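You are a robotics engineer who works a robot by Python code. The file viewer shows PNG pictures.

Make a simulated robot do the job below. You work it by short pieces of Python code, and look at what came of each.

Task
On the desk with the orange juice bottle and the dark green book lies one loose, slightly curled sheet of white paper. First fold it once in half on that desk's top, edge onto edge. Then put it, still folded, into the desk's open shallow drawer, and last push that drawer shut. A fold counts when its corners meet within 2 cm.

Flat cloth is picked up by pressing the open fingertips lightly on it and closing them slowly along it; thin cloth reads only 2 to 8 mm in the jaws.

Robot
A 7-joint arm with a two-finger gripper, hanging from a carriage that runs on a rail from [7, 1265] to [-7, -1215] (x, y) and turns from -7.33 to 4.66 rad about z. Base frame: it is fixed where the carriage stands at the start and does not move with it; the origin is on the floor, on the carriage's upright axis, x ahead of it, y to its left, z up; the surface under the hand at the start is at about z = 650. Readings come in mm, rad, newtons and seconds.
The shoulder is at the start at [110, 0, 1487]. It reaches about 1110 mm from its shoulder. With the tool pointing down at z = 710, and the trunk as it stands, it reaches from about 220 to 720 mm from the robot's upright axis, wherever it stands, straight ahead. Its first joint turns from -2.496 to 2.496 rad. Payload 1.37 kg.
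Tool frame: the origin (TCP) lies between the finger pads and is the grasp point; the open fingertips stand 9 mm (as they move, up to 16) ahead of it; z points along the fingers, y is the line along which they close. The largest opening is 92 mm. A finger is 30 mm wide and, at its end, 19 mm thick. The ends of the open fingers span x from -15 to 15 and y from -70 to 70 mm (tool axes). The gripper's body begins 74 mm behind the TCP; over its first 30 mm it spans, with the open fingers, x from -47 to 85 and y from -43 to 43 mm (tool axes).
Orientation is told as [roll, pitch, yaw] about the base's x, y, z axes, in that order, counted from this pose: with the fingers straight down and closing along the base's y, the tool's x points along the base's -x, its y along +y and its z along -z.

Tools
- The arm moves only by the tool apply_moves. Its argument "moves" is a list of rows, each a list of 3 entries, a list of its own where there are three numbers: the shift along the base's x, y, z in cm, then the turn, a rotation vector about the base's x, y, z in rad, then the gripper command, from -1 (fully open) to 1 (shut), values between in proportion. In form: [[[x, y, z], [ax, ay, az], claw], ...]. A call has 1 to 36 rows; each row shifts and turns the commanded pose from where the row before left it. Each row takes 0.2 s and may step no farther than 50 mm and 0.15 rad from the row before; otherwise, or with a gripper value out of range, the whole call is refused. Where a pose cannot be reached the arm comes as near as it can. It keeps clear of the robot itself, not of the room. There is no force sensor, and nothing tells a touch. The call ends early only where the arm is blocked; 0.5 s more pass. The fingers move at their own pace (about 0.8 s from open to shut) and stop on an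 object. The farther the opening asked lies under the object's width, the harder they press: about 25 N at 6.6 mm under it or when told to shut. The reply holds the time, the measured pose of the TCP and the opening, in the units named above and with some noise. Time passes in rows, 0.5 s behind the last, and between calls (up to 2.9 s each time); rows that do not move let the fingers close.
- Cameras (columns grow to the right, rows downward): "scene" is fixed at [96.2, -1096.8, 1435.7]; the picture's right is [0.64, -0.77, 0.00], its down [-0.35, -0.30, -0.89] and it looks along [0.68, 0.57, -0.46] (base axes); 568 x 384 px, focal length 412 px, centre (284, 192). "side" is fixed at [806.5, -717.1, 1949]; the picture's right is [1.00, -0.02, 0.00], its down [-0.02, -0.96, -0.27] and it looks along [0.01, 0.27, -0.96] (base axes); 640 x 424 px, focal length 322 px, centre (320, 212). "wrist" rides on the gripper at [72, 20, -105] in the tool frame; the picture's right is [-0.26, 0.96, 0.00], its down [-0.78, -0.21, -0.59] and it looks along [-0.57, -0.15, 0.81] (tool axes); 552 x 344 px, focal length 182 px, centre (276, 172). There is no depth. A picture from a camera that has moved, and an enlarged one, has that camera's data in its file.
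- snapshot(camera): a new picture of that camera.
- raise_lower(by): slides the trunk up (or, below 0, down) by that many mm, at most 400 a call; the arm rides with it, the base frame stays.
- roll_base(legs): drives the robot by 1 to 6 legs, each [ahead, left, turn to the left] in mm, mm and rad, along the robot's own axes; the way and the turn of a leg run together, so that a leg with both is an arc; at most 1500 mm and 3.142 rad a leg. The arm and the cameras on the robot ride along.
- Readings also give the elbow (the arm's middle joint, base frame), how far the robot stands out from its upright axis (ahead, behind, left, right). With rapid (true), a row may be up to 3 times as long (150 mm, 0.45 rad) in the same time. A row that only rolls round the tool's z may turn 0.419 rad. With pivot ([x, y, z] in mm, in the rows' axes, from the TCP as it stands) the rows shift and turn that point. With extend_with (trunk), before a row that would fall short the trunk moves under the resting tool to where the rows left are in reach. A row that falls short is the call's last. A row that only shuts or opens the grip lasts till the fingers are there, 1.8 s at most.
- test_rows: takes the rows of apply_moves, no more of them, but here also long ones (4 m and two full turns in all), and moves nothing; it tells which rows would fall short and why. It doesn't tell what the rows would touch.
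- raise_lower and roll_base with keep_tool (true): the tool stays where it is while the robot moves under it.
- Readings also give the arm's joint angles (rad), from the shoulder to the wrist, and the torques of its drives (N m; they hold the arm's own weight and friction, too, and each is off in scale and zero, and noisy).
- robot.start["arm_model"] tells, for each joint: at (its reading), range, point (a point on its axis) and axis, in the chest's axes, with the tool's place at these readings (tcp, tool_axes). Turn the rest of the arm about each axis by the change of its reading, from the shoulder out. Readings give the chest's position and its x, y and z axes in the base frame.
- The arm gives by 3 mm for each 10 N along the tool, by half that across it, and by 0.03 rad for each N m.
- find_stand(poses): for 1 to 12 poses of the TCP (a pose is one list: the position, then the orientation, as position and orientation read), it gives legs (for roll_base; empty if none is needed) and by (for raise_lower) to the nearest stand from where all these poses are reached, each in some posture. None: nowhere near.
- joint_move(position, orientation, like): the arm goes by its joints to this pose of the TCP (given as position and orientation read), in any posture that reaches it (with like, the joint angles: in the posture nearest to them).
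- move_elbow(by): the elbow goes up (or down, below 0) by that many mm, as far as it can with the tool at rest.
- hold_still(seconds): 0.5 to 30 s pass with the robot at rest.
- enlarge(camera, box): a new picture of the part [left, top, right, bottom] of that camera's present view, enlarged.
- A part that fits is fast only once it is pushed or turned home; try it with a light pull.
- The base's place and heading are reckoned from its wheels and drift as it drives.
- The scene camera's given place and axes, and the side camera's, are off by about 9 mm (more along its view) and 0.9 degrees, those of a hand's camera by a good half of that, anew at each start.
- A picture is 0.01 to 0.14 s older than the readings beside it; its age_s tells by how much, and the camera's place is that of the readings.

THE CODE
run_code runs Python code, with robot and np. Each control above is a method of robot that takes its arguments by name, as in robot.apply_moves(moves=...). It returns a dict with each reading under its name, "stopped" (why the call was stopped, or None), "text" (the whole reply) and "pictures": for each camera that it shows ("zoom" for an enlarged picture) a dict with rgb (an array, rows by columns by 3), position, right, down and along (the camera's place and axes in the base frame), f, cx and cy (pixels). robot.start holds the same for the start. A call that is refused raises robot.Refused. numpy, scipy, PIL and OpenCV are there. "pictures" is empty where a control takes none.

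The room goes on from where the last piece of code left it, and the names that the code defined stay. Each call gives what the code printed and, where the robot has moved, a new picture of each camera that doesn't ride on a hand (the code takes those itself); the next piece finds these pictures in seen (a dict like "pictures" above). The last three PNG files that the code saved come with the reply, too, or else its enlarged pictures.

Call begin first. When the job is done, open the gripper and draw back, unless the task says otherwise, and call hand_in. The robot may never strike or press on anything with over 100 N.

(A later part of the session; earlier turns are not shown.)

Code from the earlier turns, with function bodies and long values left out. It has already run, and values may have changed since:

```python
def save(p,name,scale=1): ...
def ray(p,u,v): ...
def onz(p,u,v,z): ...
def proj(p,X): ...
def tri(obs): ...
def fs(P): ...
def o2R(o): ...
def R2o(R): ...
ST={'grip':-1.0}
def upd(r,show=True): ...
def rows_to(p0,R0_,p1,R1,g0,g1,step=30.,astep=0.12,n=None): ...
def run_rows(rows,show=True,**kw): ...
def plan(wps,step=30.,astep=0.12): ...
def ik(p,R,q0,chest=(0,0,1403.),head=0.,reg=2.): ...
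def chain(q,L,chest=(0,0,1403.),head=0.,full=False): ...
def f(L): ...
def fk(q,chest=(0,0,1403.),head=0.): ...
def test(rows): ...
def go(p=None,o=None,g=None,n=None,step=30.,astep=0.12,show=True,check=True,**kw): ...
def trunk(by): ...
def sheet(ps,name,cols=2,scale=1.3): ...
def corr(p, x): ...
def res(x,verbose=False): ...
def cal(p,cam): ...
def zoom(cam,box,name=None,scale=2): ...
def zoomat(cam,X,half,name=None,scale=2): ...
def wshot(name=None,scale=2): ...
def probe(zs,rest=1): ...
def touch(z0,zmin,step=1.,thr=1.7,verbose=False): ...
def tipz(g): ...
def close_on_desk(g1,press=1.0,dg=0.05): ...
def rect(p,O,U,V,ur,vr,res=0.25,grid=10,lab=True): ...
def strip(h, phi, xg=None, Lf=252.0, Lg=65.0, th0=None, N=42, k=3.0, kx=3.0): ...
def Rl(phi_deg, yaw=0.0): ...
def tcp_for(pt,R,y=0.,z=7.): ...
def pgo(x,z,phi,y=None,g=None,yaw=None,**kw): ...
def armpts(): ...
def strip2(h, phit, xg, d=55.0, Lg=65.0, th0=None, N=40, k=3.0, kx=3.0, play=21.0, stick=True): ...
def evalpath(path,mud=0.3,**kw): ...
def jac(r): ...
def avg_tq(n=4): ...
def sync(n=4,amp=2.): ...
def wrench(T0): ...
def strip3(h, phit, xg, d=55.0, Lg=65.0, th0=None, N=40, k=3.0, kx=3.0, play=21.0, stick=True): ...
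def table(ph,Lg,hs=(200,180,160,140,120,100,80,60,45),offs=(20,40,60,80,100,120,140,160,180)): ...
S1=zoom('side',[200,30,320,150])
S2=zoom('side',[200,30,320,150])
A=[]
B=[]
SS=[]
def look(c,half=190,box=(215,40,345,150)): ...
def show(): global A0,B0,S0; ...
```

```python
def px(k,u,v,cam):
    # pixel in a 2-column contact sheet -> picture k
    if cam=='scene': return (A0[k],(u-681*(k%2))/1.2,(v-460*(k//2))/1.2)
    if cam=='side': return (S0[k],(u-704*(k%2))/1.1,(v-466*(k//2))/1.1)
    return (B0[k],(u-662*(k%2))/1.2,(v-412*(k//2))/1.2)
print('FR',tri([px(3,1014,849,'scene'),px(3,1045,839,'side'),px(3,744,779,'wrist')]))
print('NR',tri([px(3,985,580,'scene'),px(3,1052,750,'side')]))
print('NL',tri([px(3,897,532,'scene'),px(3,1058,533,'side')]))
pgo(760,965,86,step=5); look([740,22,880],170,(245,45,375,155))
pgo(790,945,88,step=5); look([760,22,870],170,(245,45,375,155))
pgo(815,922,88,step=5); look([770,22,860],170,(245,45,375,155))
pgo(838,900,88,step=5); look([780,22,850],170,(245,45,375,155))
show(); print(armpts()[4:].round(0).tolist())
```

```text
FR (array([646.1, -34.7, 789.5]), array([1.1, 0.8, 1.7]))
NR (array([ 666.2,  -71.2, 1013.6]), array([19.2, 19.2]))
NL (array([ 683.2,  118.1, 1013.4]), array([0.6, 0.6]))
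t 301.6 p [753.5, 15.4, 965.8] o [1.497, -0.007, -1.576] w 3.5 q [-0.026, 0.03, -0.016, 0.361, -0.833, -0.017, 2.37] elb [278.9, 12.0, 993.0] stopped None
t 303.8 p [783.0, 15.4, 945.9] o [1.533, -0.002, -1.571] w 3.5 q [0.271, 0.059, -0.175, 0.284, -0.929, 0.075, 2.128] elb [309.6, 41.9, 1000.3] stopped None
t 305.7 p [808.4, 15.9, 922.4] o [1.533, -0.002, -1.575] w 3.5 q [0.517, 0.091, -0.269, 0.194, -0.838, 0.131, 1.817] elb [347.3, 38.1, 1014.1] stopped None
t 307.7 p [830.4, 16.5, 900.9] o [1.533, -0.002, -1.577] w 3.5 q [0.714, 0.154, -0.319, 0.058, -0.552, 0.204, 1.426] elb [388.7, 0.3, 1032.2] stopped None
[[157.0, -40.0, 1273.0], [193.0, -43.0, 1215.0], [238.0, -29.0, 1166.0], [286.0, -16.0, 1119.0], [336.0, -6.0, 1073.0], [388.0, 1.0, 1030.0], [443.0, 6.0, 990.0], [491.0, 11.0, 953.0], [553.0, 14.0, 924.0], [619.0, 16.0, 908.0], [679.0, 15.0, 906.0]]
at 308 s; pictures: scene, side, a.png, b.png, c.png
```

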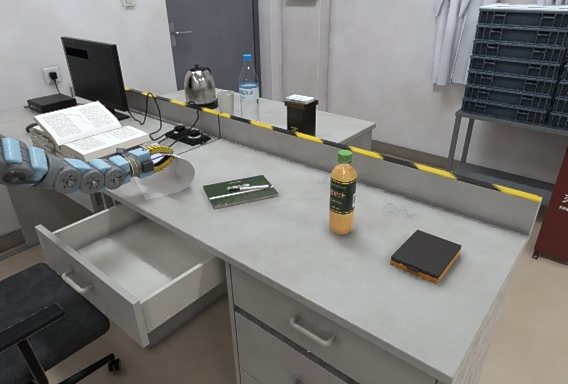

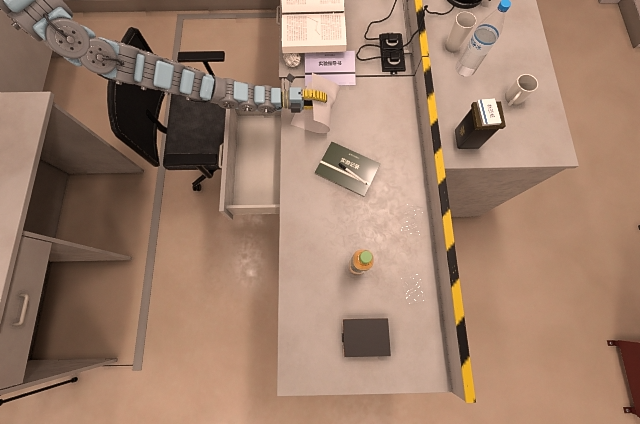

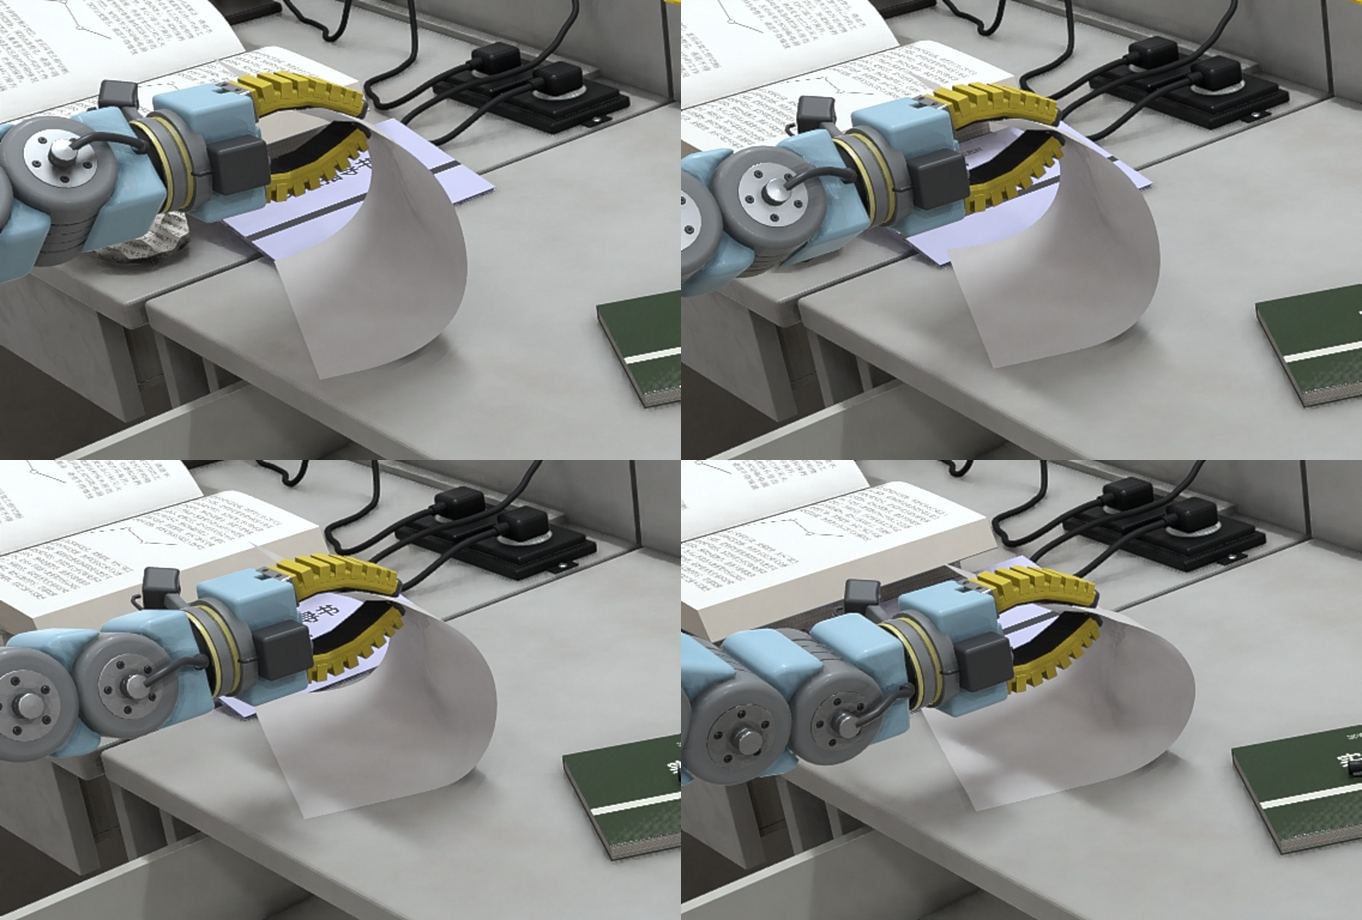

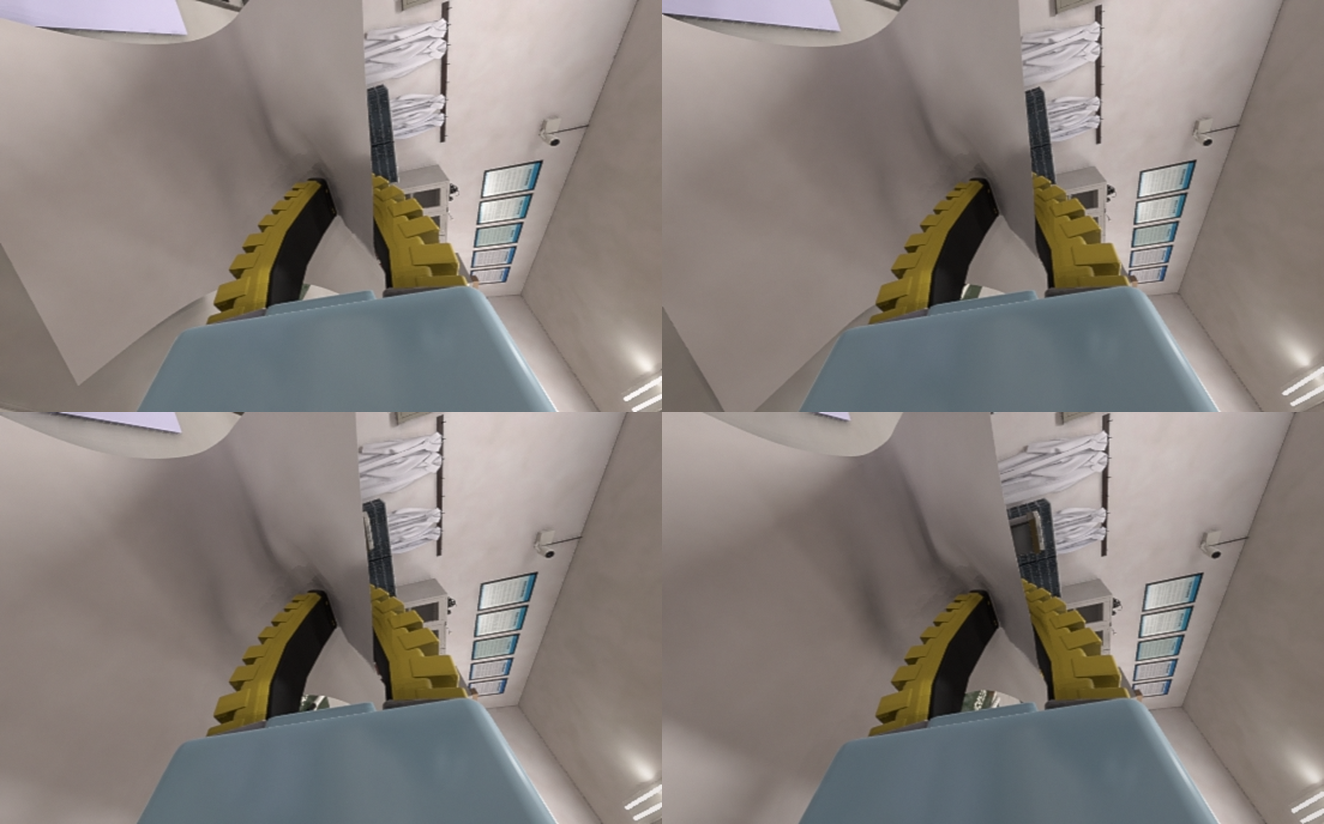

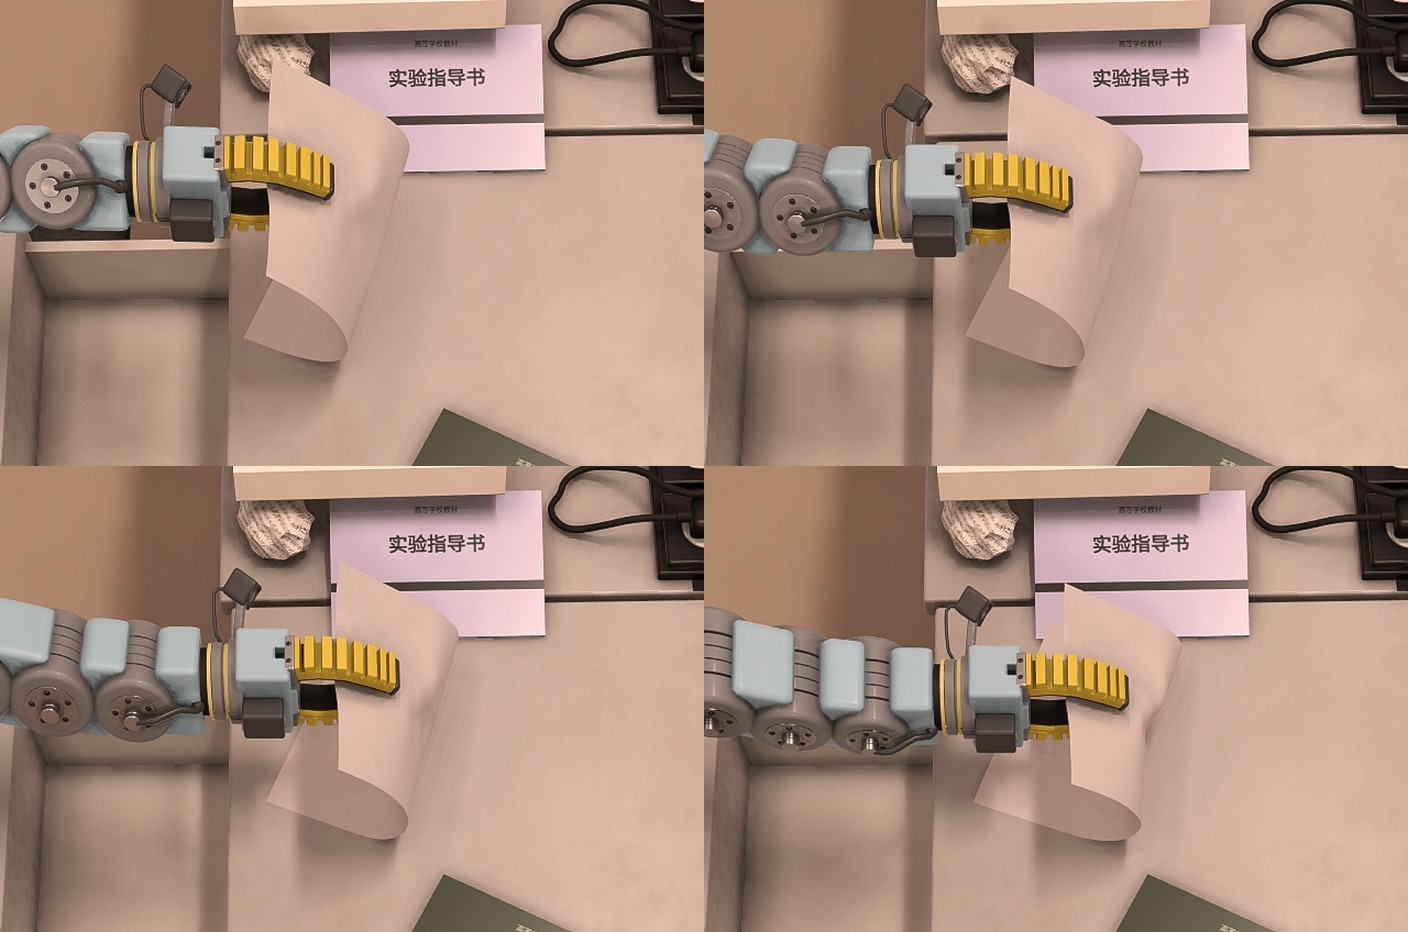

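```python
pc=zoomat('scene',[810,30,850],100,'a.png'); ps=zoom('side',[275,65,355,140],'b.png'); w=wshot('c.png')
print('FR',tri([px(3,977,811,'scene'),px(3,974,801,'side')]),'FL',onz(*px(3,1046,625,'side'),803))
```

```text
FR (array([700.1, -23.6, 798.7]), array([0.3, 0.3])) FL [771.328 167.344 803.   ]
at 308 s; pictures: a.png, b.png, c.png
```

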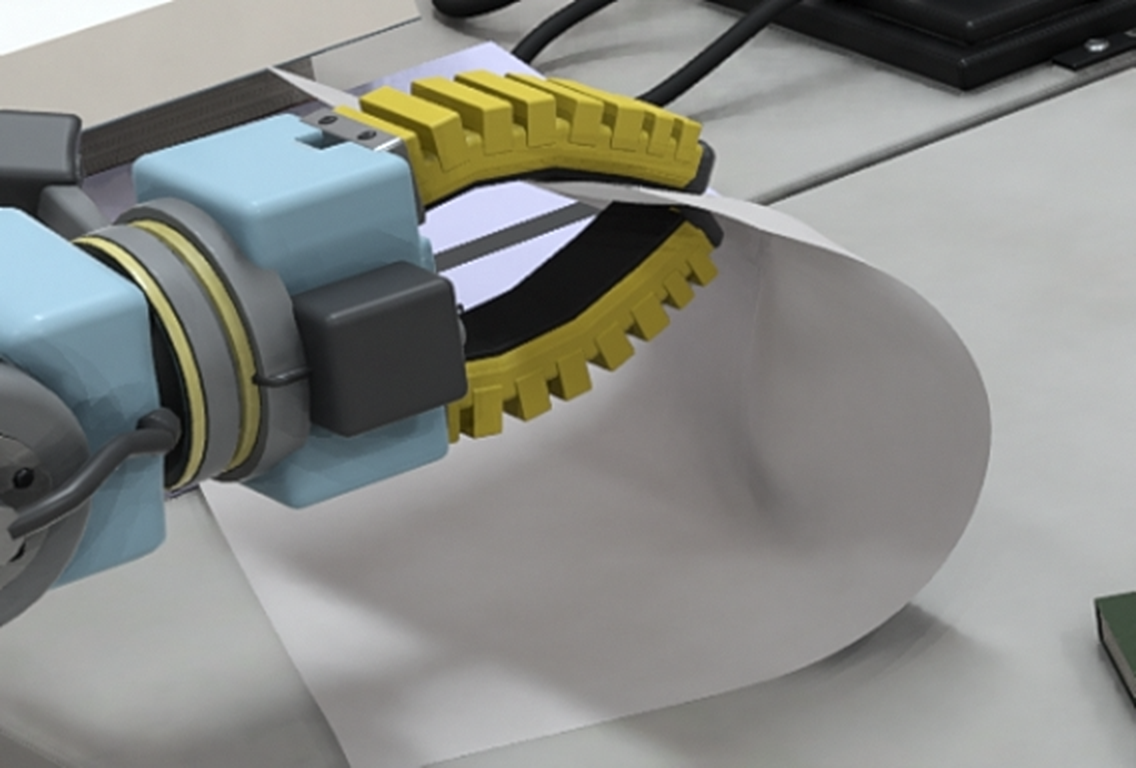

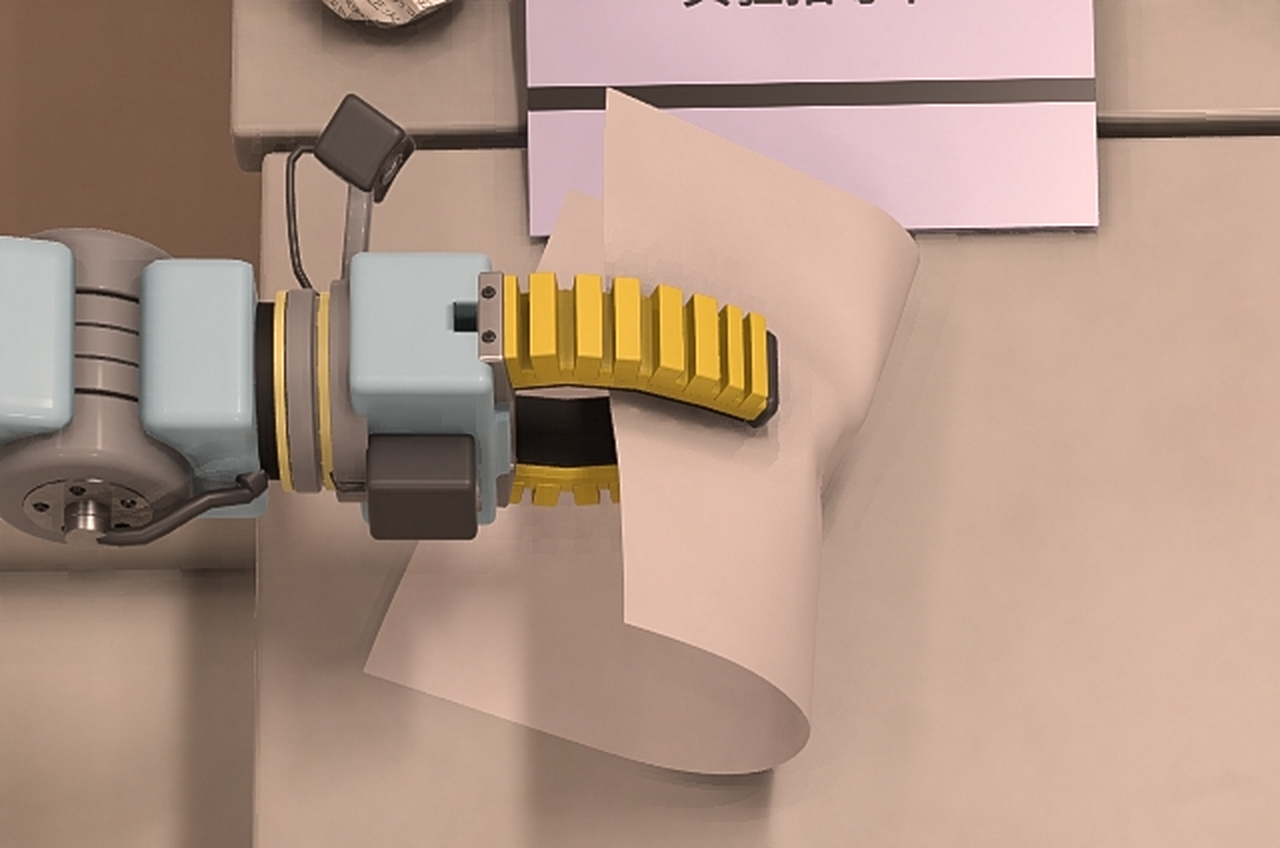

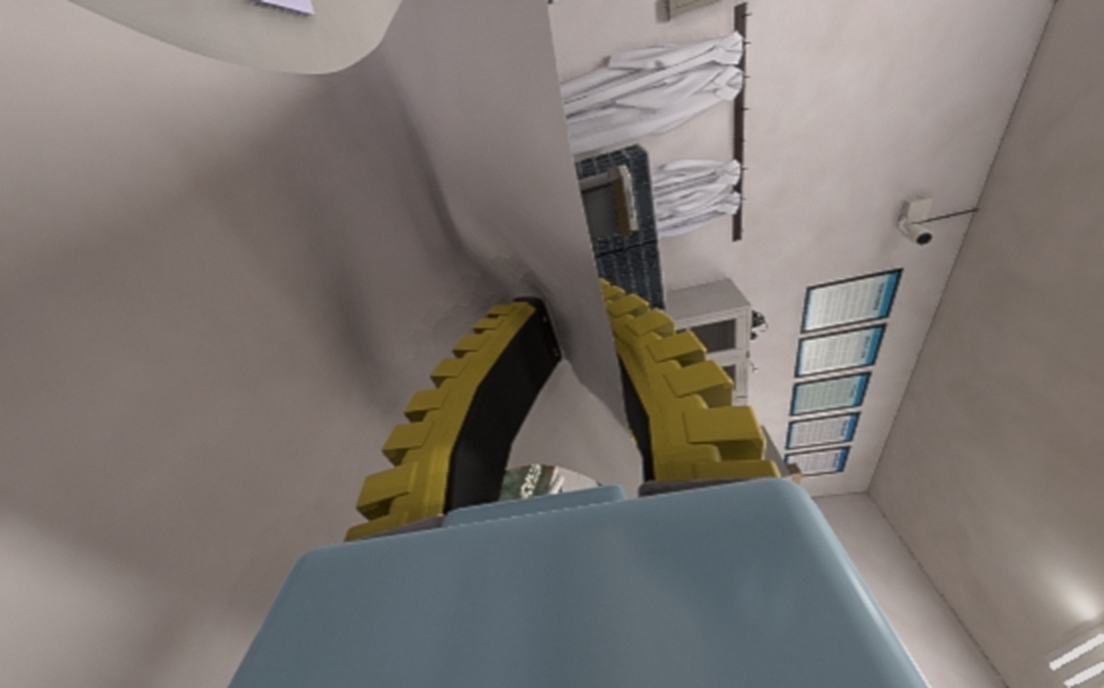

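```python
print('stack corner',tri([(robot.start['pictures']['side'],282,53),(robot.start['pictures']['scene'],85,163)]))
BX=(255,60,365,150)
PY=22;PYAW=-0.10; pgo(832,885,82,step=4,astep=0.03); look([800,30,840],130,BX)
if not ST['bad']:
    PY=28;PYAW=-0.2; pgo(826,870,74,step=4,astep=0.03); look([800,30,840],130,BX)
show(); print(armpts()[4:].round(0).tolist())
```

```text
stack corner (array([665.2, 270.4, 860.1]), array([12., 12.]))
t 309.2 p [826.1, 22.9, 885.4] o [1.435, 0.001, -1.665] w 3.5 q [0.686, 0.133, -0.346, 0.082, -0.312, 0.162, 1.183] elb [380.2, 29.0, 1034.7] stopped None
t 311.0 p [818.9, 28.7, 873.1] o [1.292, -0.003, -1.767] w 3.5 q [0.808, 0.122, -0.426, 0.058, 0.087, 0.154, 0.686] elb [386.4, 45.4, 1054.5] stopped None
[[144.0, -36.0, 1269.0], [180.0, -32.0, 1211.0], [228.0, -9.0, 1169.0], [279.0, 12.0, 1128.0], [332.0, 31.0, 1089.0], [387.0, 46.0, 1052.0], [444.0, 59.0, 1017.0], [495.0, 70.0, 986.0], [556.0, 74.0, 956.0], [619.0, 70.0, 931.0], [676.0, 58.0, 914.0]]
at 311 s; pictures: scene, side, a.png, b.png, c.png
```

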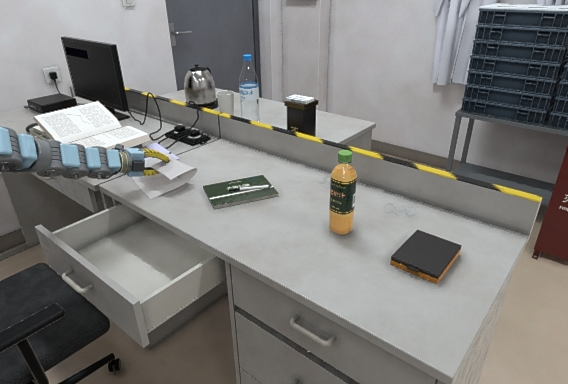

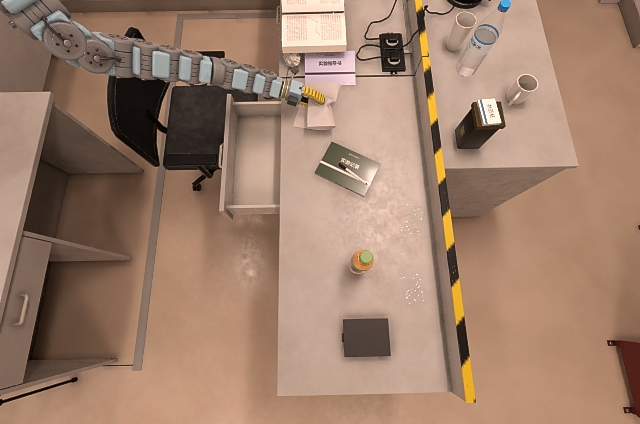

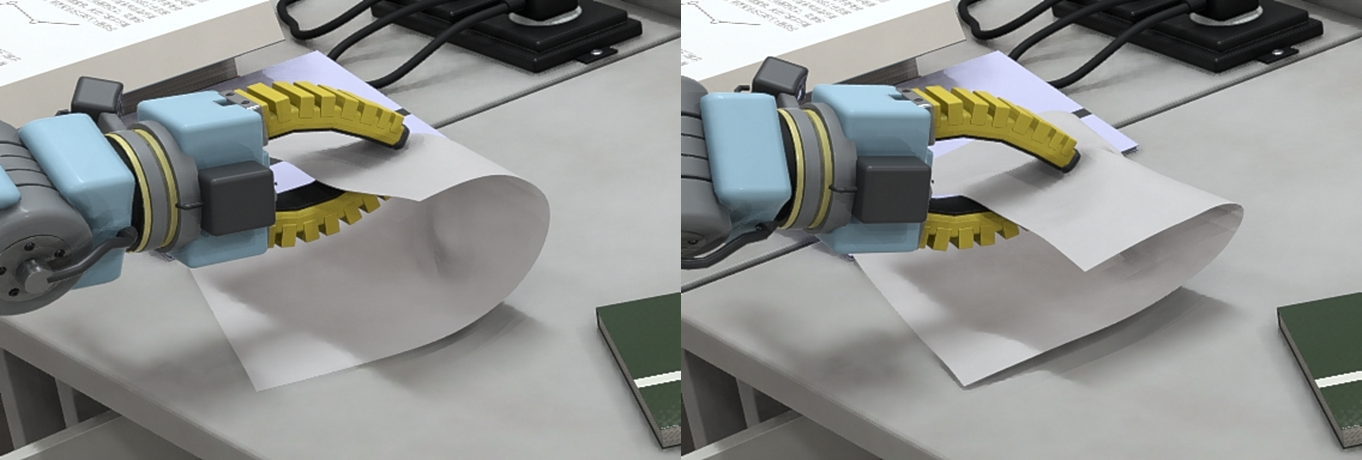

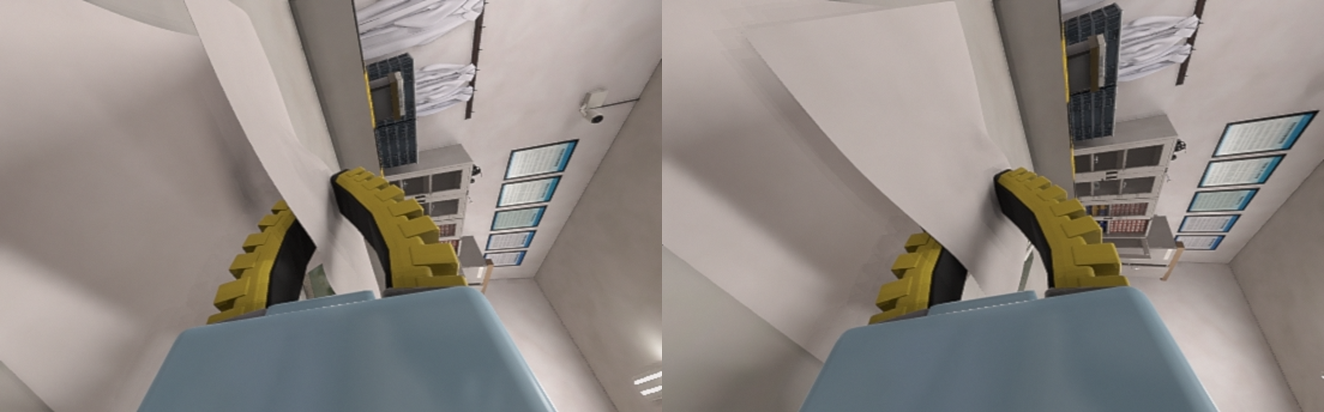

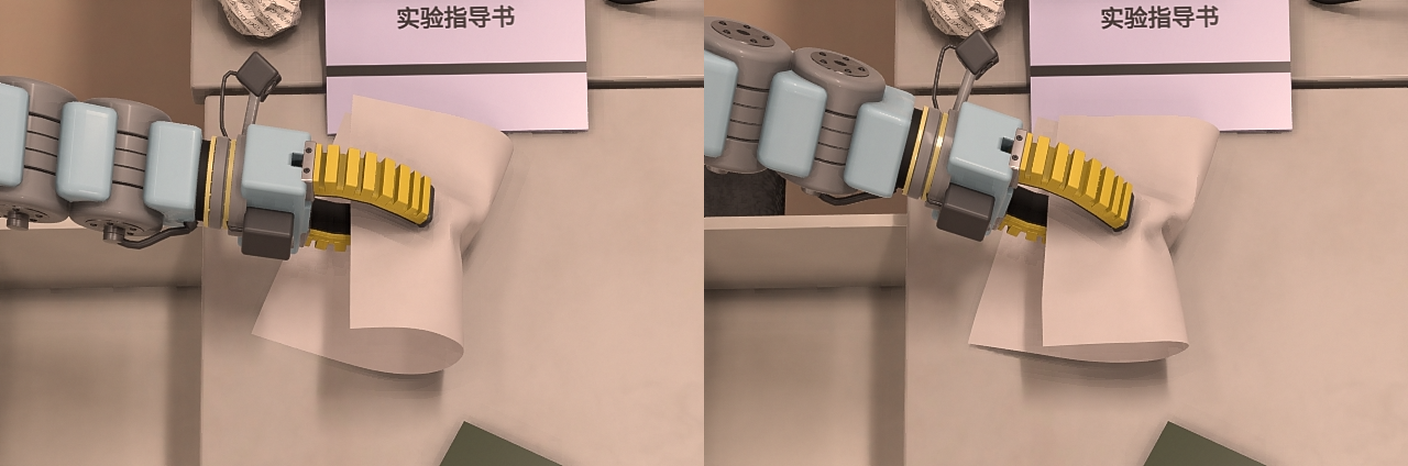

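```python
pc=zoomat('scene',[820,30,840],90,'a.png'); ps=zoom('side',[280,70,360,140],'b.png'); w=wshot('c.png')
```

```text
at 311 s; pictures: a.png, b.png, c.png
```

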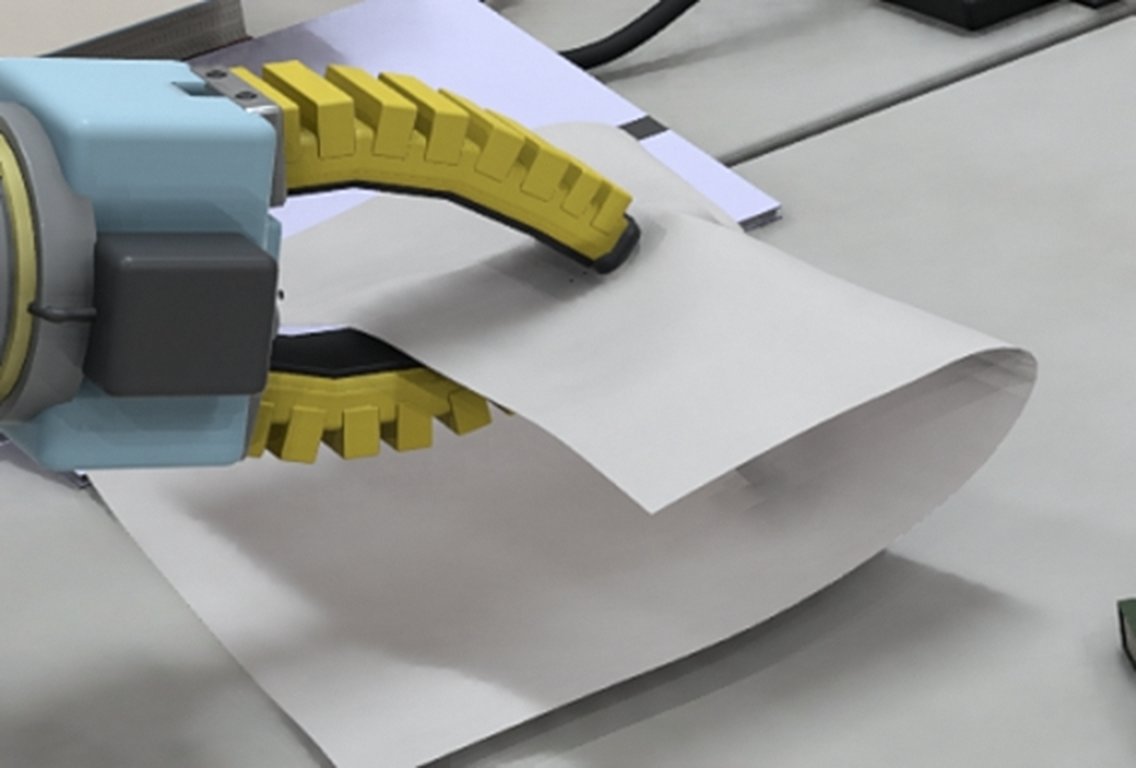

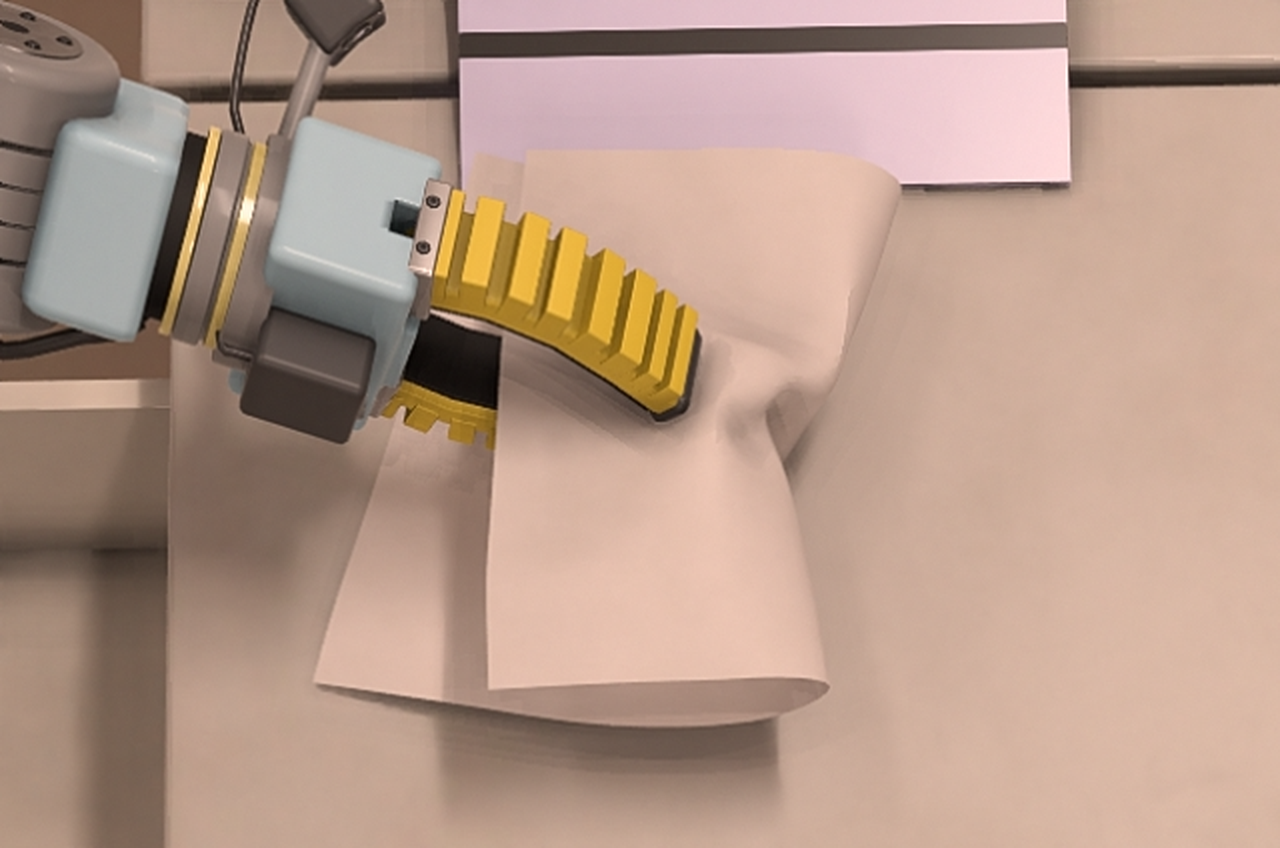

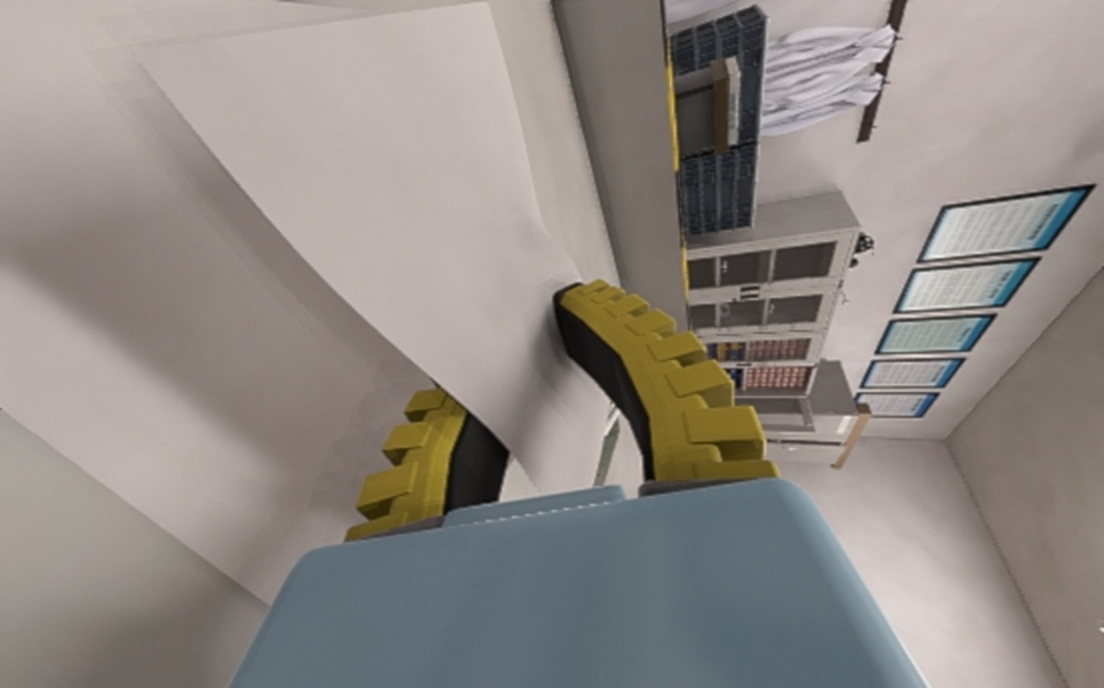

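```python
PY=22;PYAW=-0.10; pgo(832,885,82,step=5,astep=0.03)
PY=16;PYAW=-0.003; pgo(838,900,88,step=5,astep=0.03); look([800,30,850],140,BX)
pgo(815,922,88,step=5); look([790,30,860],140,BX)
pgo(790,945,88,step=5); look([780,30,870],140,BX)
pgo(765,965,88,step=5); look([760,30,880],140,BX)
show()
```

```text
t 313.0 p [825.9, 22.6, 887.2] o [1.43, -0.004, -1.675] w 3.5 q [0.663, 0.133, -0.34, 0.089, -0.274, 0.157, 1.159] elb [381.2, 31.4, 1031.9] stopped None
t 314.5 p [830.7, 16.1, 901.8] o [1.536, -0.005, -1.575] w 3.5 q [0.641, 0.152, -0.293, 0.077, -0.532, 0.195, 1.464] elb [384.6, 5.3, 1027.4] stopped None
t 316.6 p [807.9, 16.4, 921.1] o [1.532, -0.005, -1.573] w 3.5 q [0.513, 0.089, -0.267, 0.195, -0.848, 0.131, 1.826] elb [346.2, 34.3, 1014.0] stopped None
t 318.6 p [784.0, 15.7, 945.6] o [1.532, -0.005, -1.573] w 3.5 q [0.265, 0.061, -0.171, 0.284, -0.922, 0.073, 2.128] elb [308.8, 39.0, 998.2] stopped None
t 320.5 p [757.1, 15.7, 966.2] o [1.538, 0.0, -1.572] w 3.5 q [0.08, 0.035, -0.079, 0.344, -0.871, 0.024, 2.281] elb [279.2, 25.3, 990.0] stopped None
at 321 s; pictures: scene, side, a.png, b.png, c.png
```

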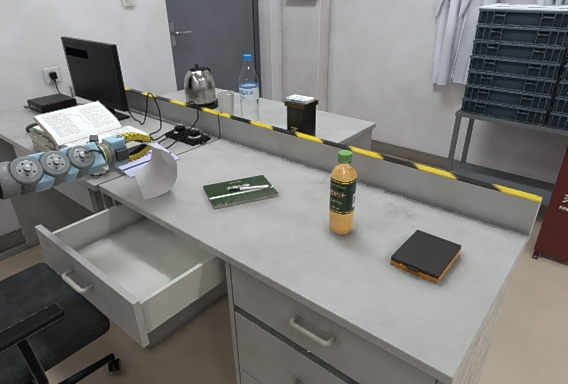

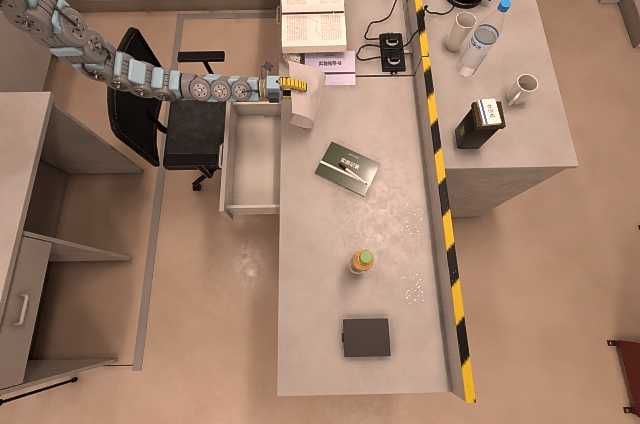

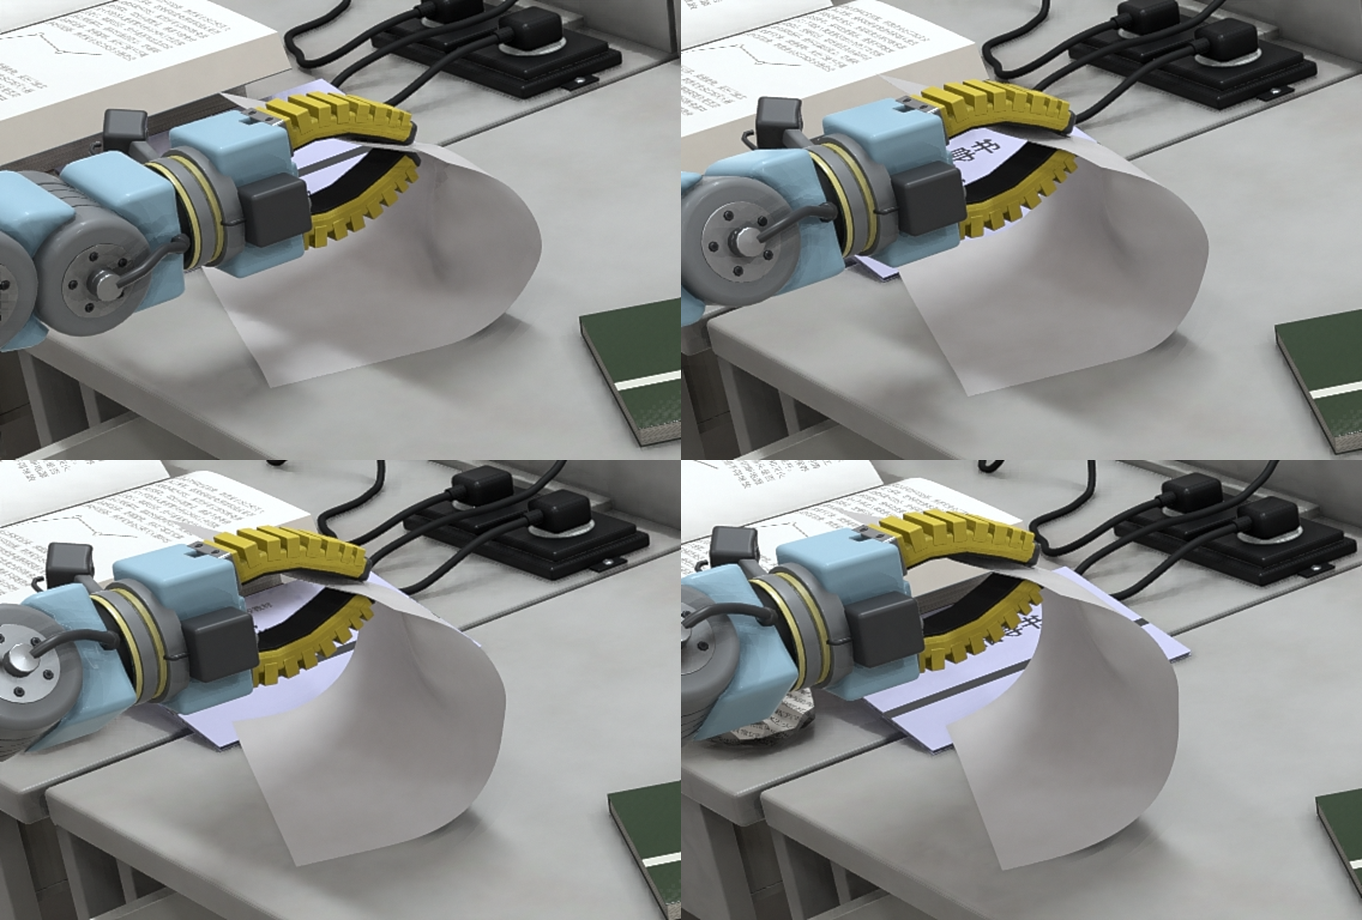

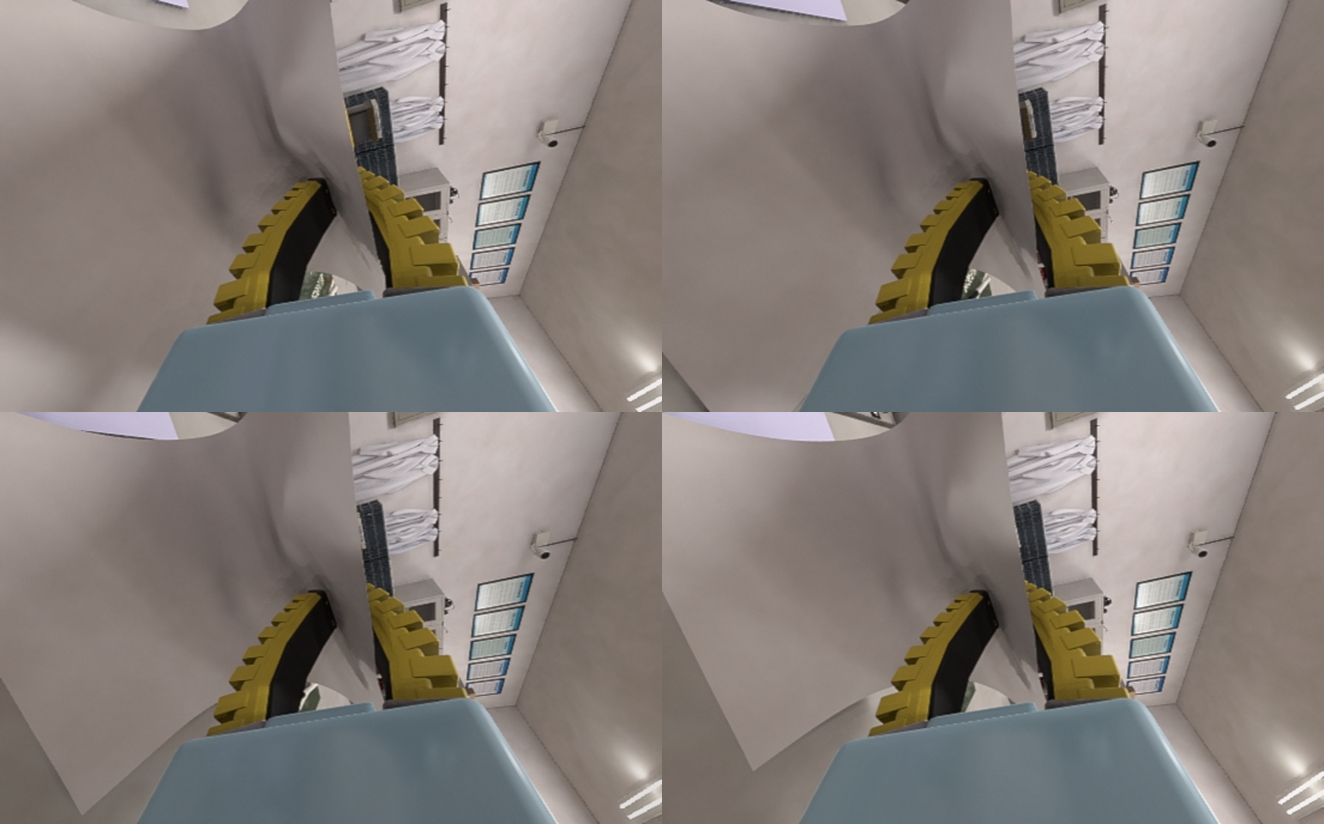

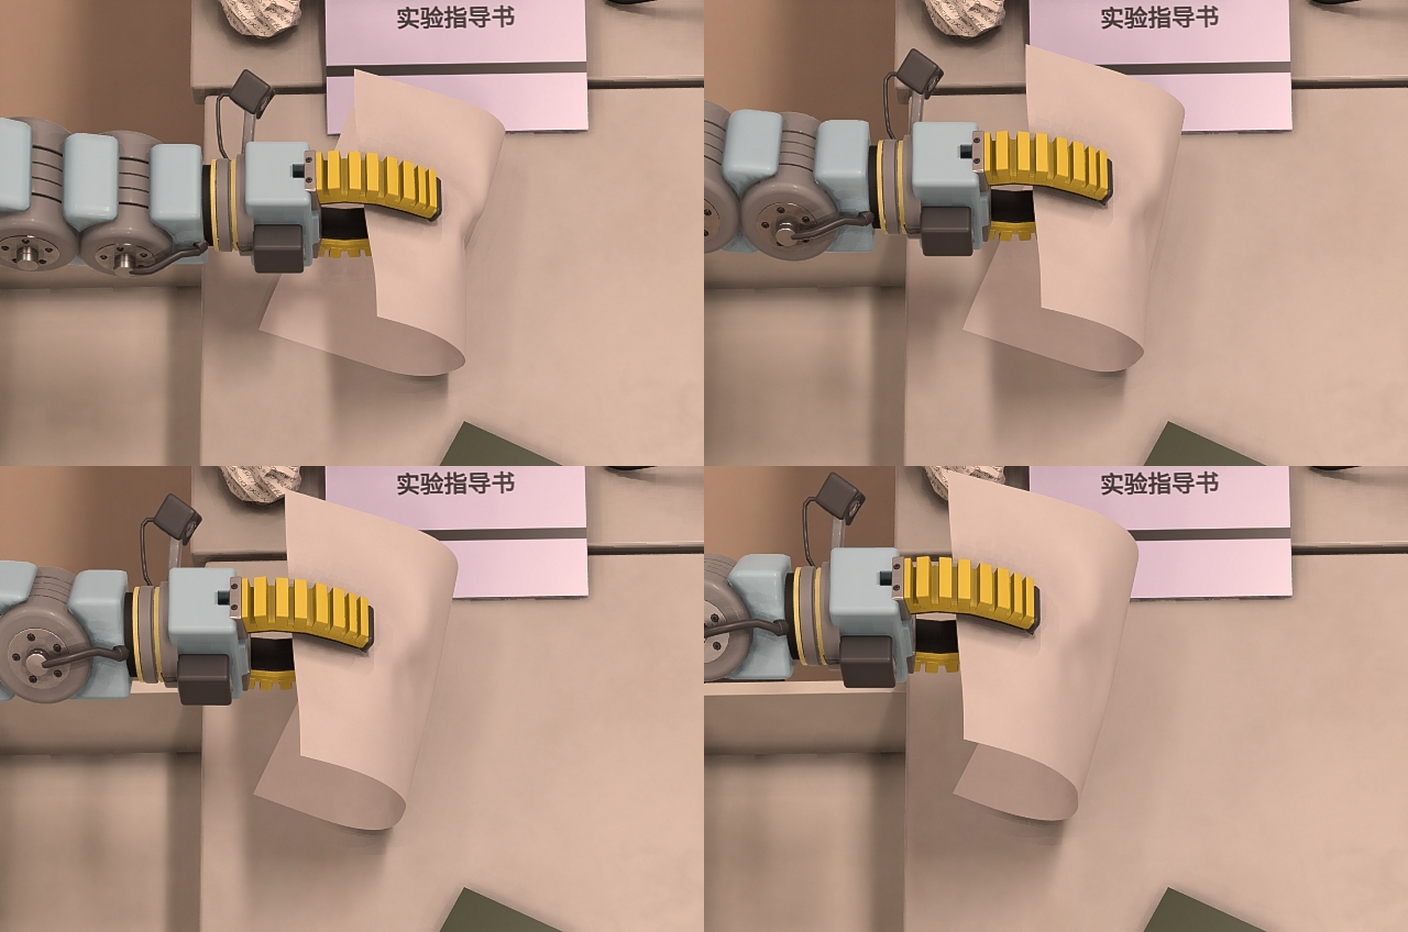

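```python
pgo(750,992,86,step=5)
PY=0;PYAW=0.17; pgo(745,992,86,step=4,astep=0.03)
PY=-10;PYAW=0.33; pgo(745,992,84,step=4,astep=0.03); look([750,30,890],160,(240,55,370,155))
pgo(770,960,72,step=5,astep=0.04); look([750,30,890],160,(240,55,370,155))
show()
```

```text
t 322.4 p [744.7, 16.2, 992.7] o [1.504, -0.005, -1.569] w 3.5 q [-0.141, 0.014, 0.072, 0.4, -0.684, -0.066, 2.396] elb [269.0, -12.3, 997.6] stopped None
t 324.0 p [738.3, -1.8, 992.3] o [1.502, 0.003, -1.401] w 3.5 q [-0.239, -0.002, 0.278, 0.384, -0.405, -0.021, 2.532] elb [271.9, -93.8, 1019.6] stopped None
t 325.8 p [739.0, -12.3, 992.3] o [1.469, -0.005, -1.238] w 3.5 q [-0.356, -0.012, 0.431, 0.346, -0.246, 0.045, 2.674] elb [281.9, -146.2, 1053.1] stopped None
t 328.0 p [764.2, -12.4, 962.2] o [1.258, -0.004, -1.236] w 3.5 q [-0.775, -0.061, 0.614, 0.271, -0.03, 0.016, 2.936] elb [331.2, -155.5, 1111.5] stopped None
at 328 s; pictures: scene, side, a.png, b.png, c.png
```

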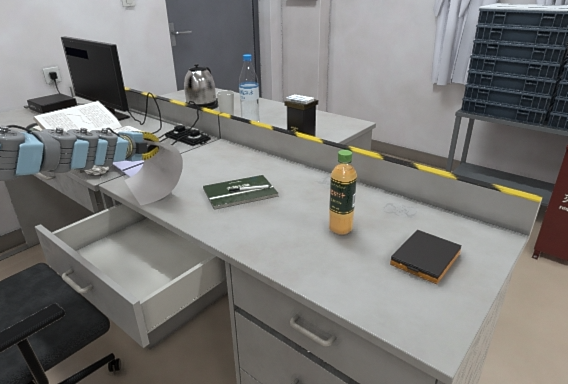

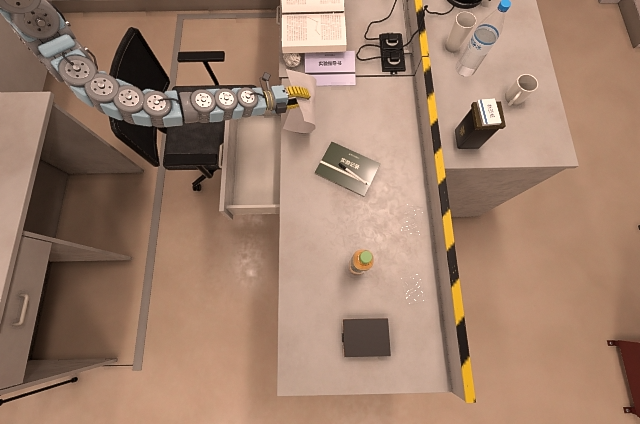

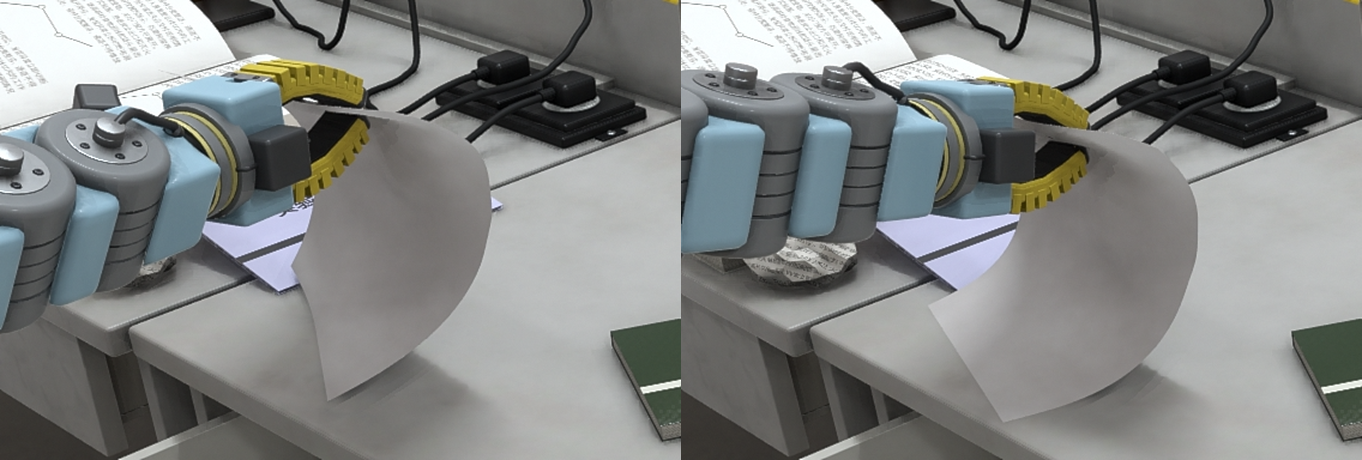

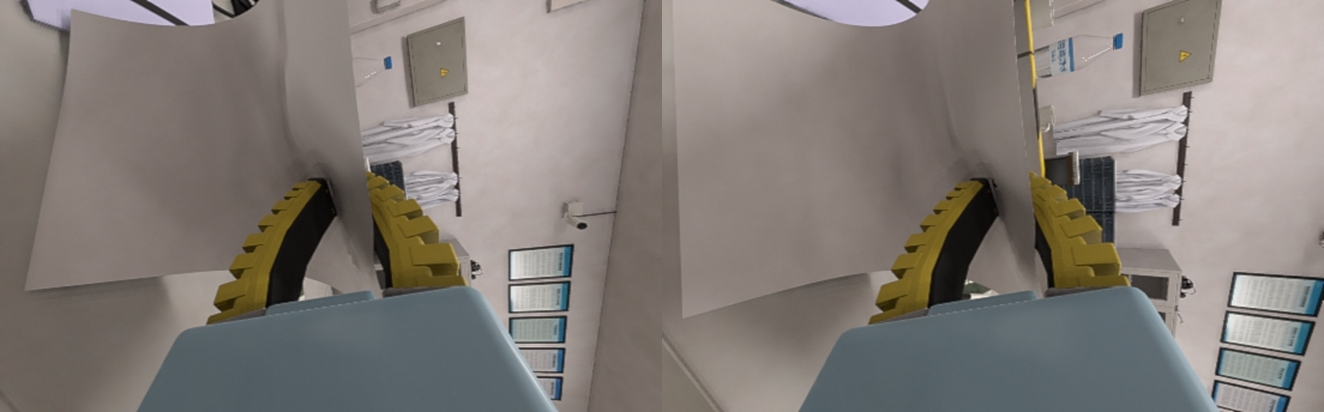

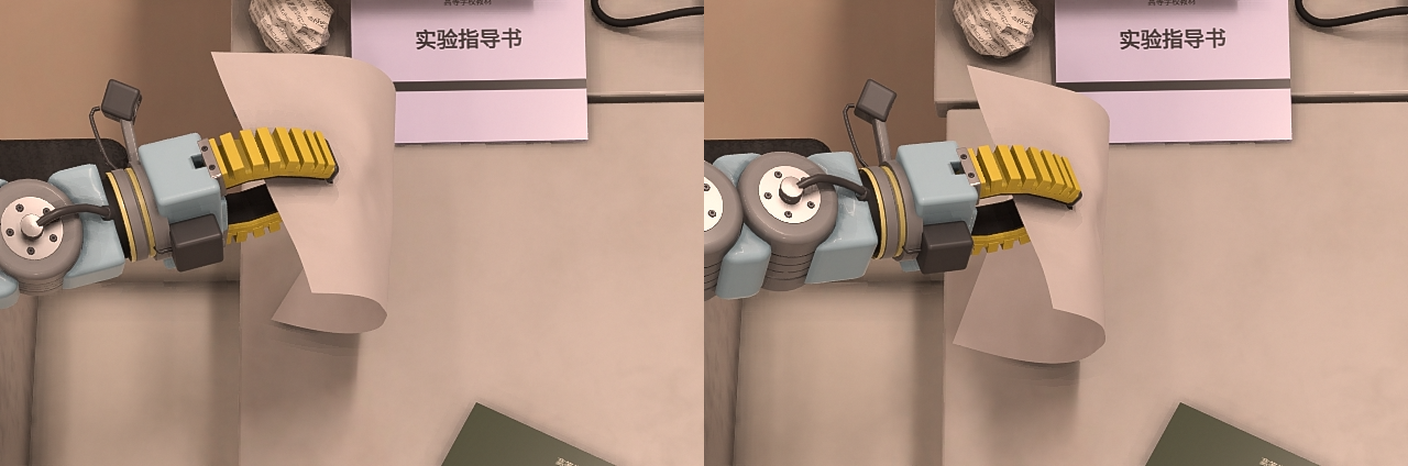

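```python
BX2=(255,55,385,155)
PY=-8;PYAW=0.25; pgo(795,950,58,step=5,astep=0.04); look([780,30,880],170,BX2)
if not ST['bad']:
    pgo(810,940,45,step=5,astep=0.04); look([780,30,880],170,BX2)
show()
```

```text
TEST: would fall short: row 2 (row 2: joint 3, 7 at its end (1 is at the shoulder); short by 4.0 mm and 0.052 rad; another posture of the arm reaches the last pose; with extend_with the robot looks for a place from which the rows are in reach)
at 328 s; pictures: scene, side, a.png, b.png, c.png
```

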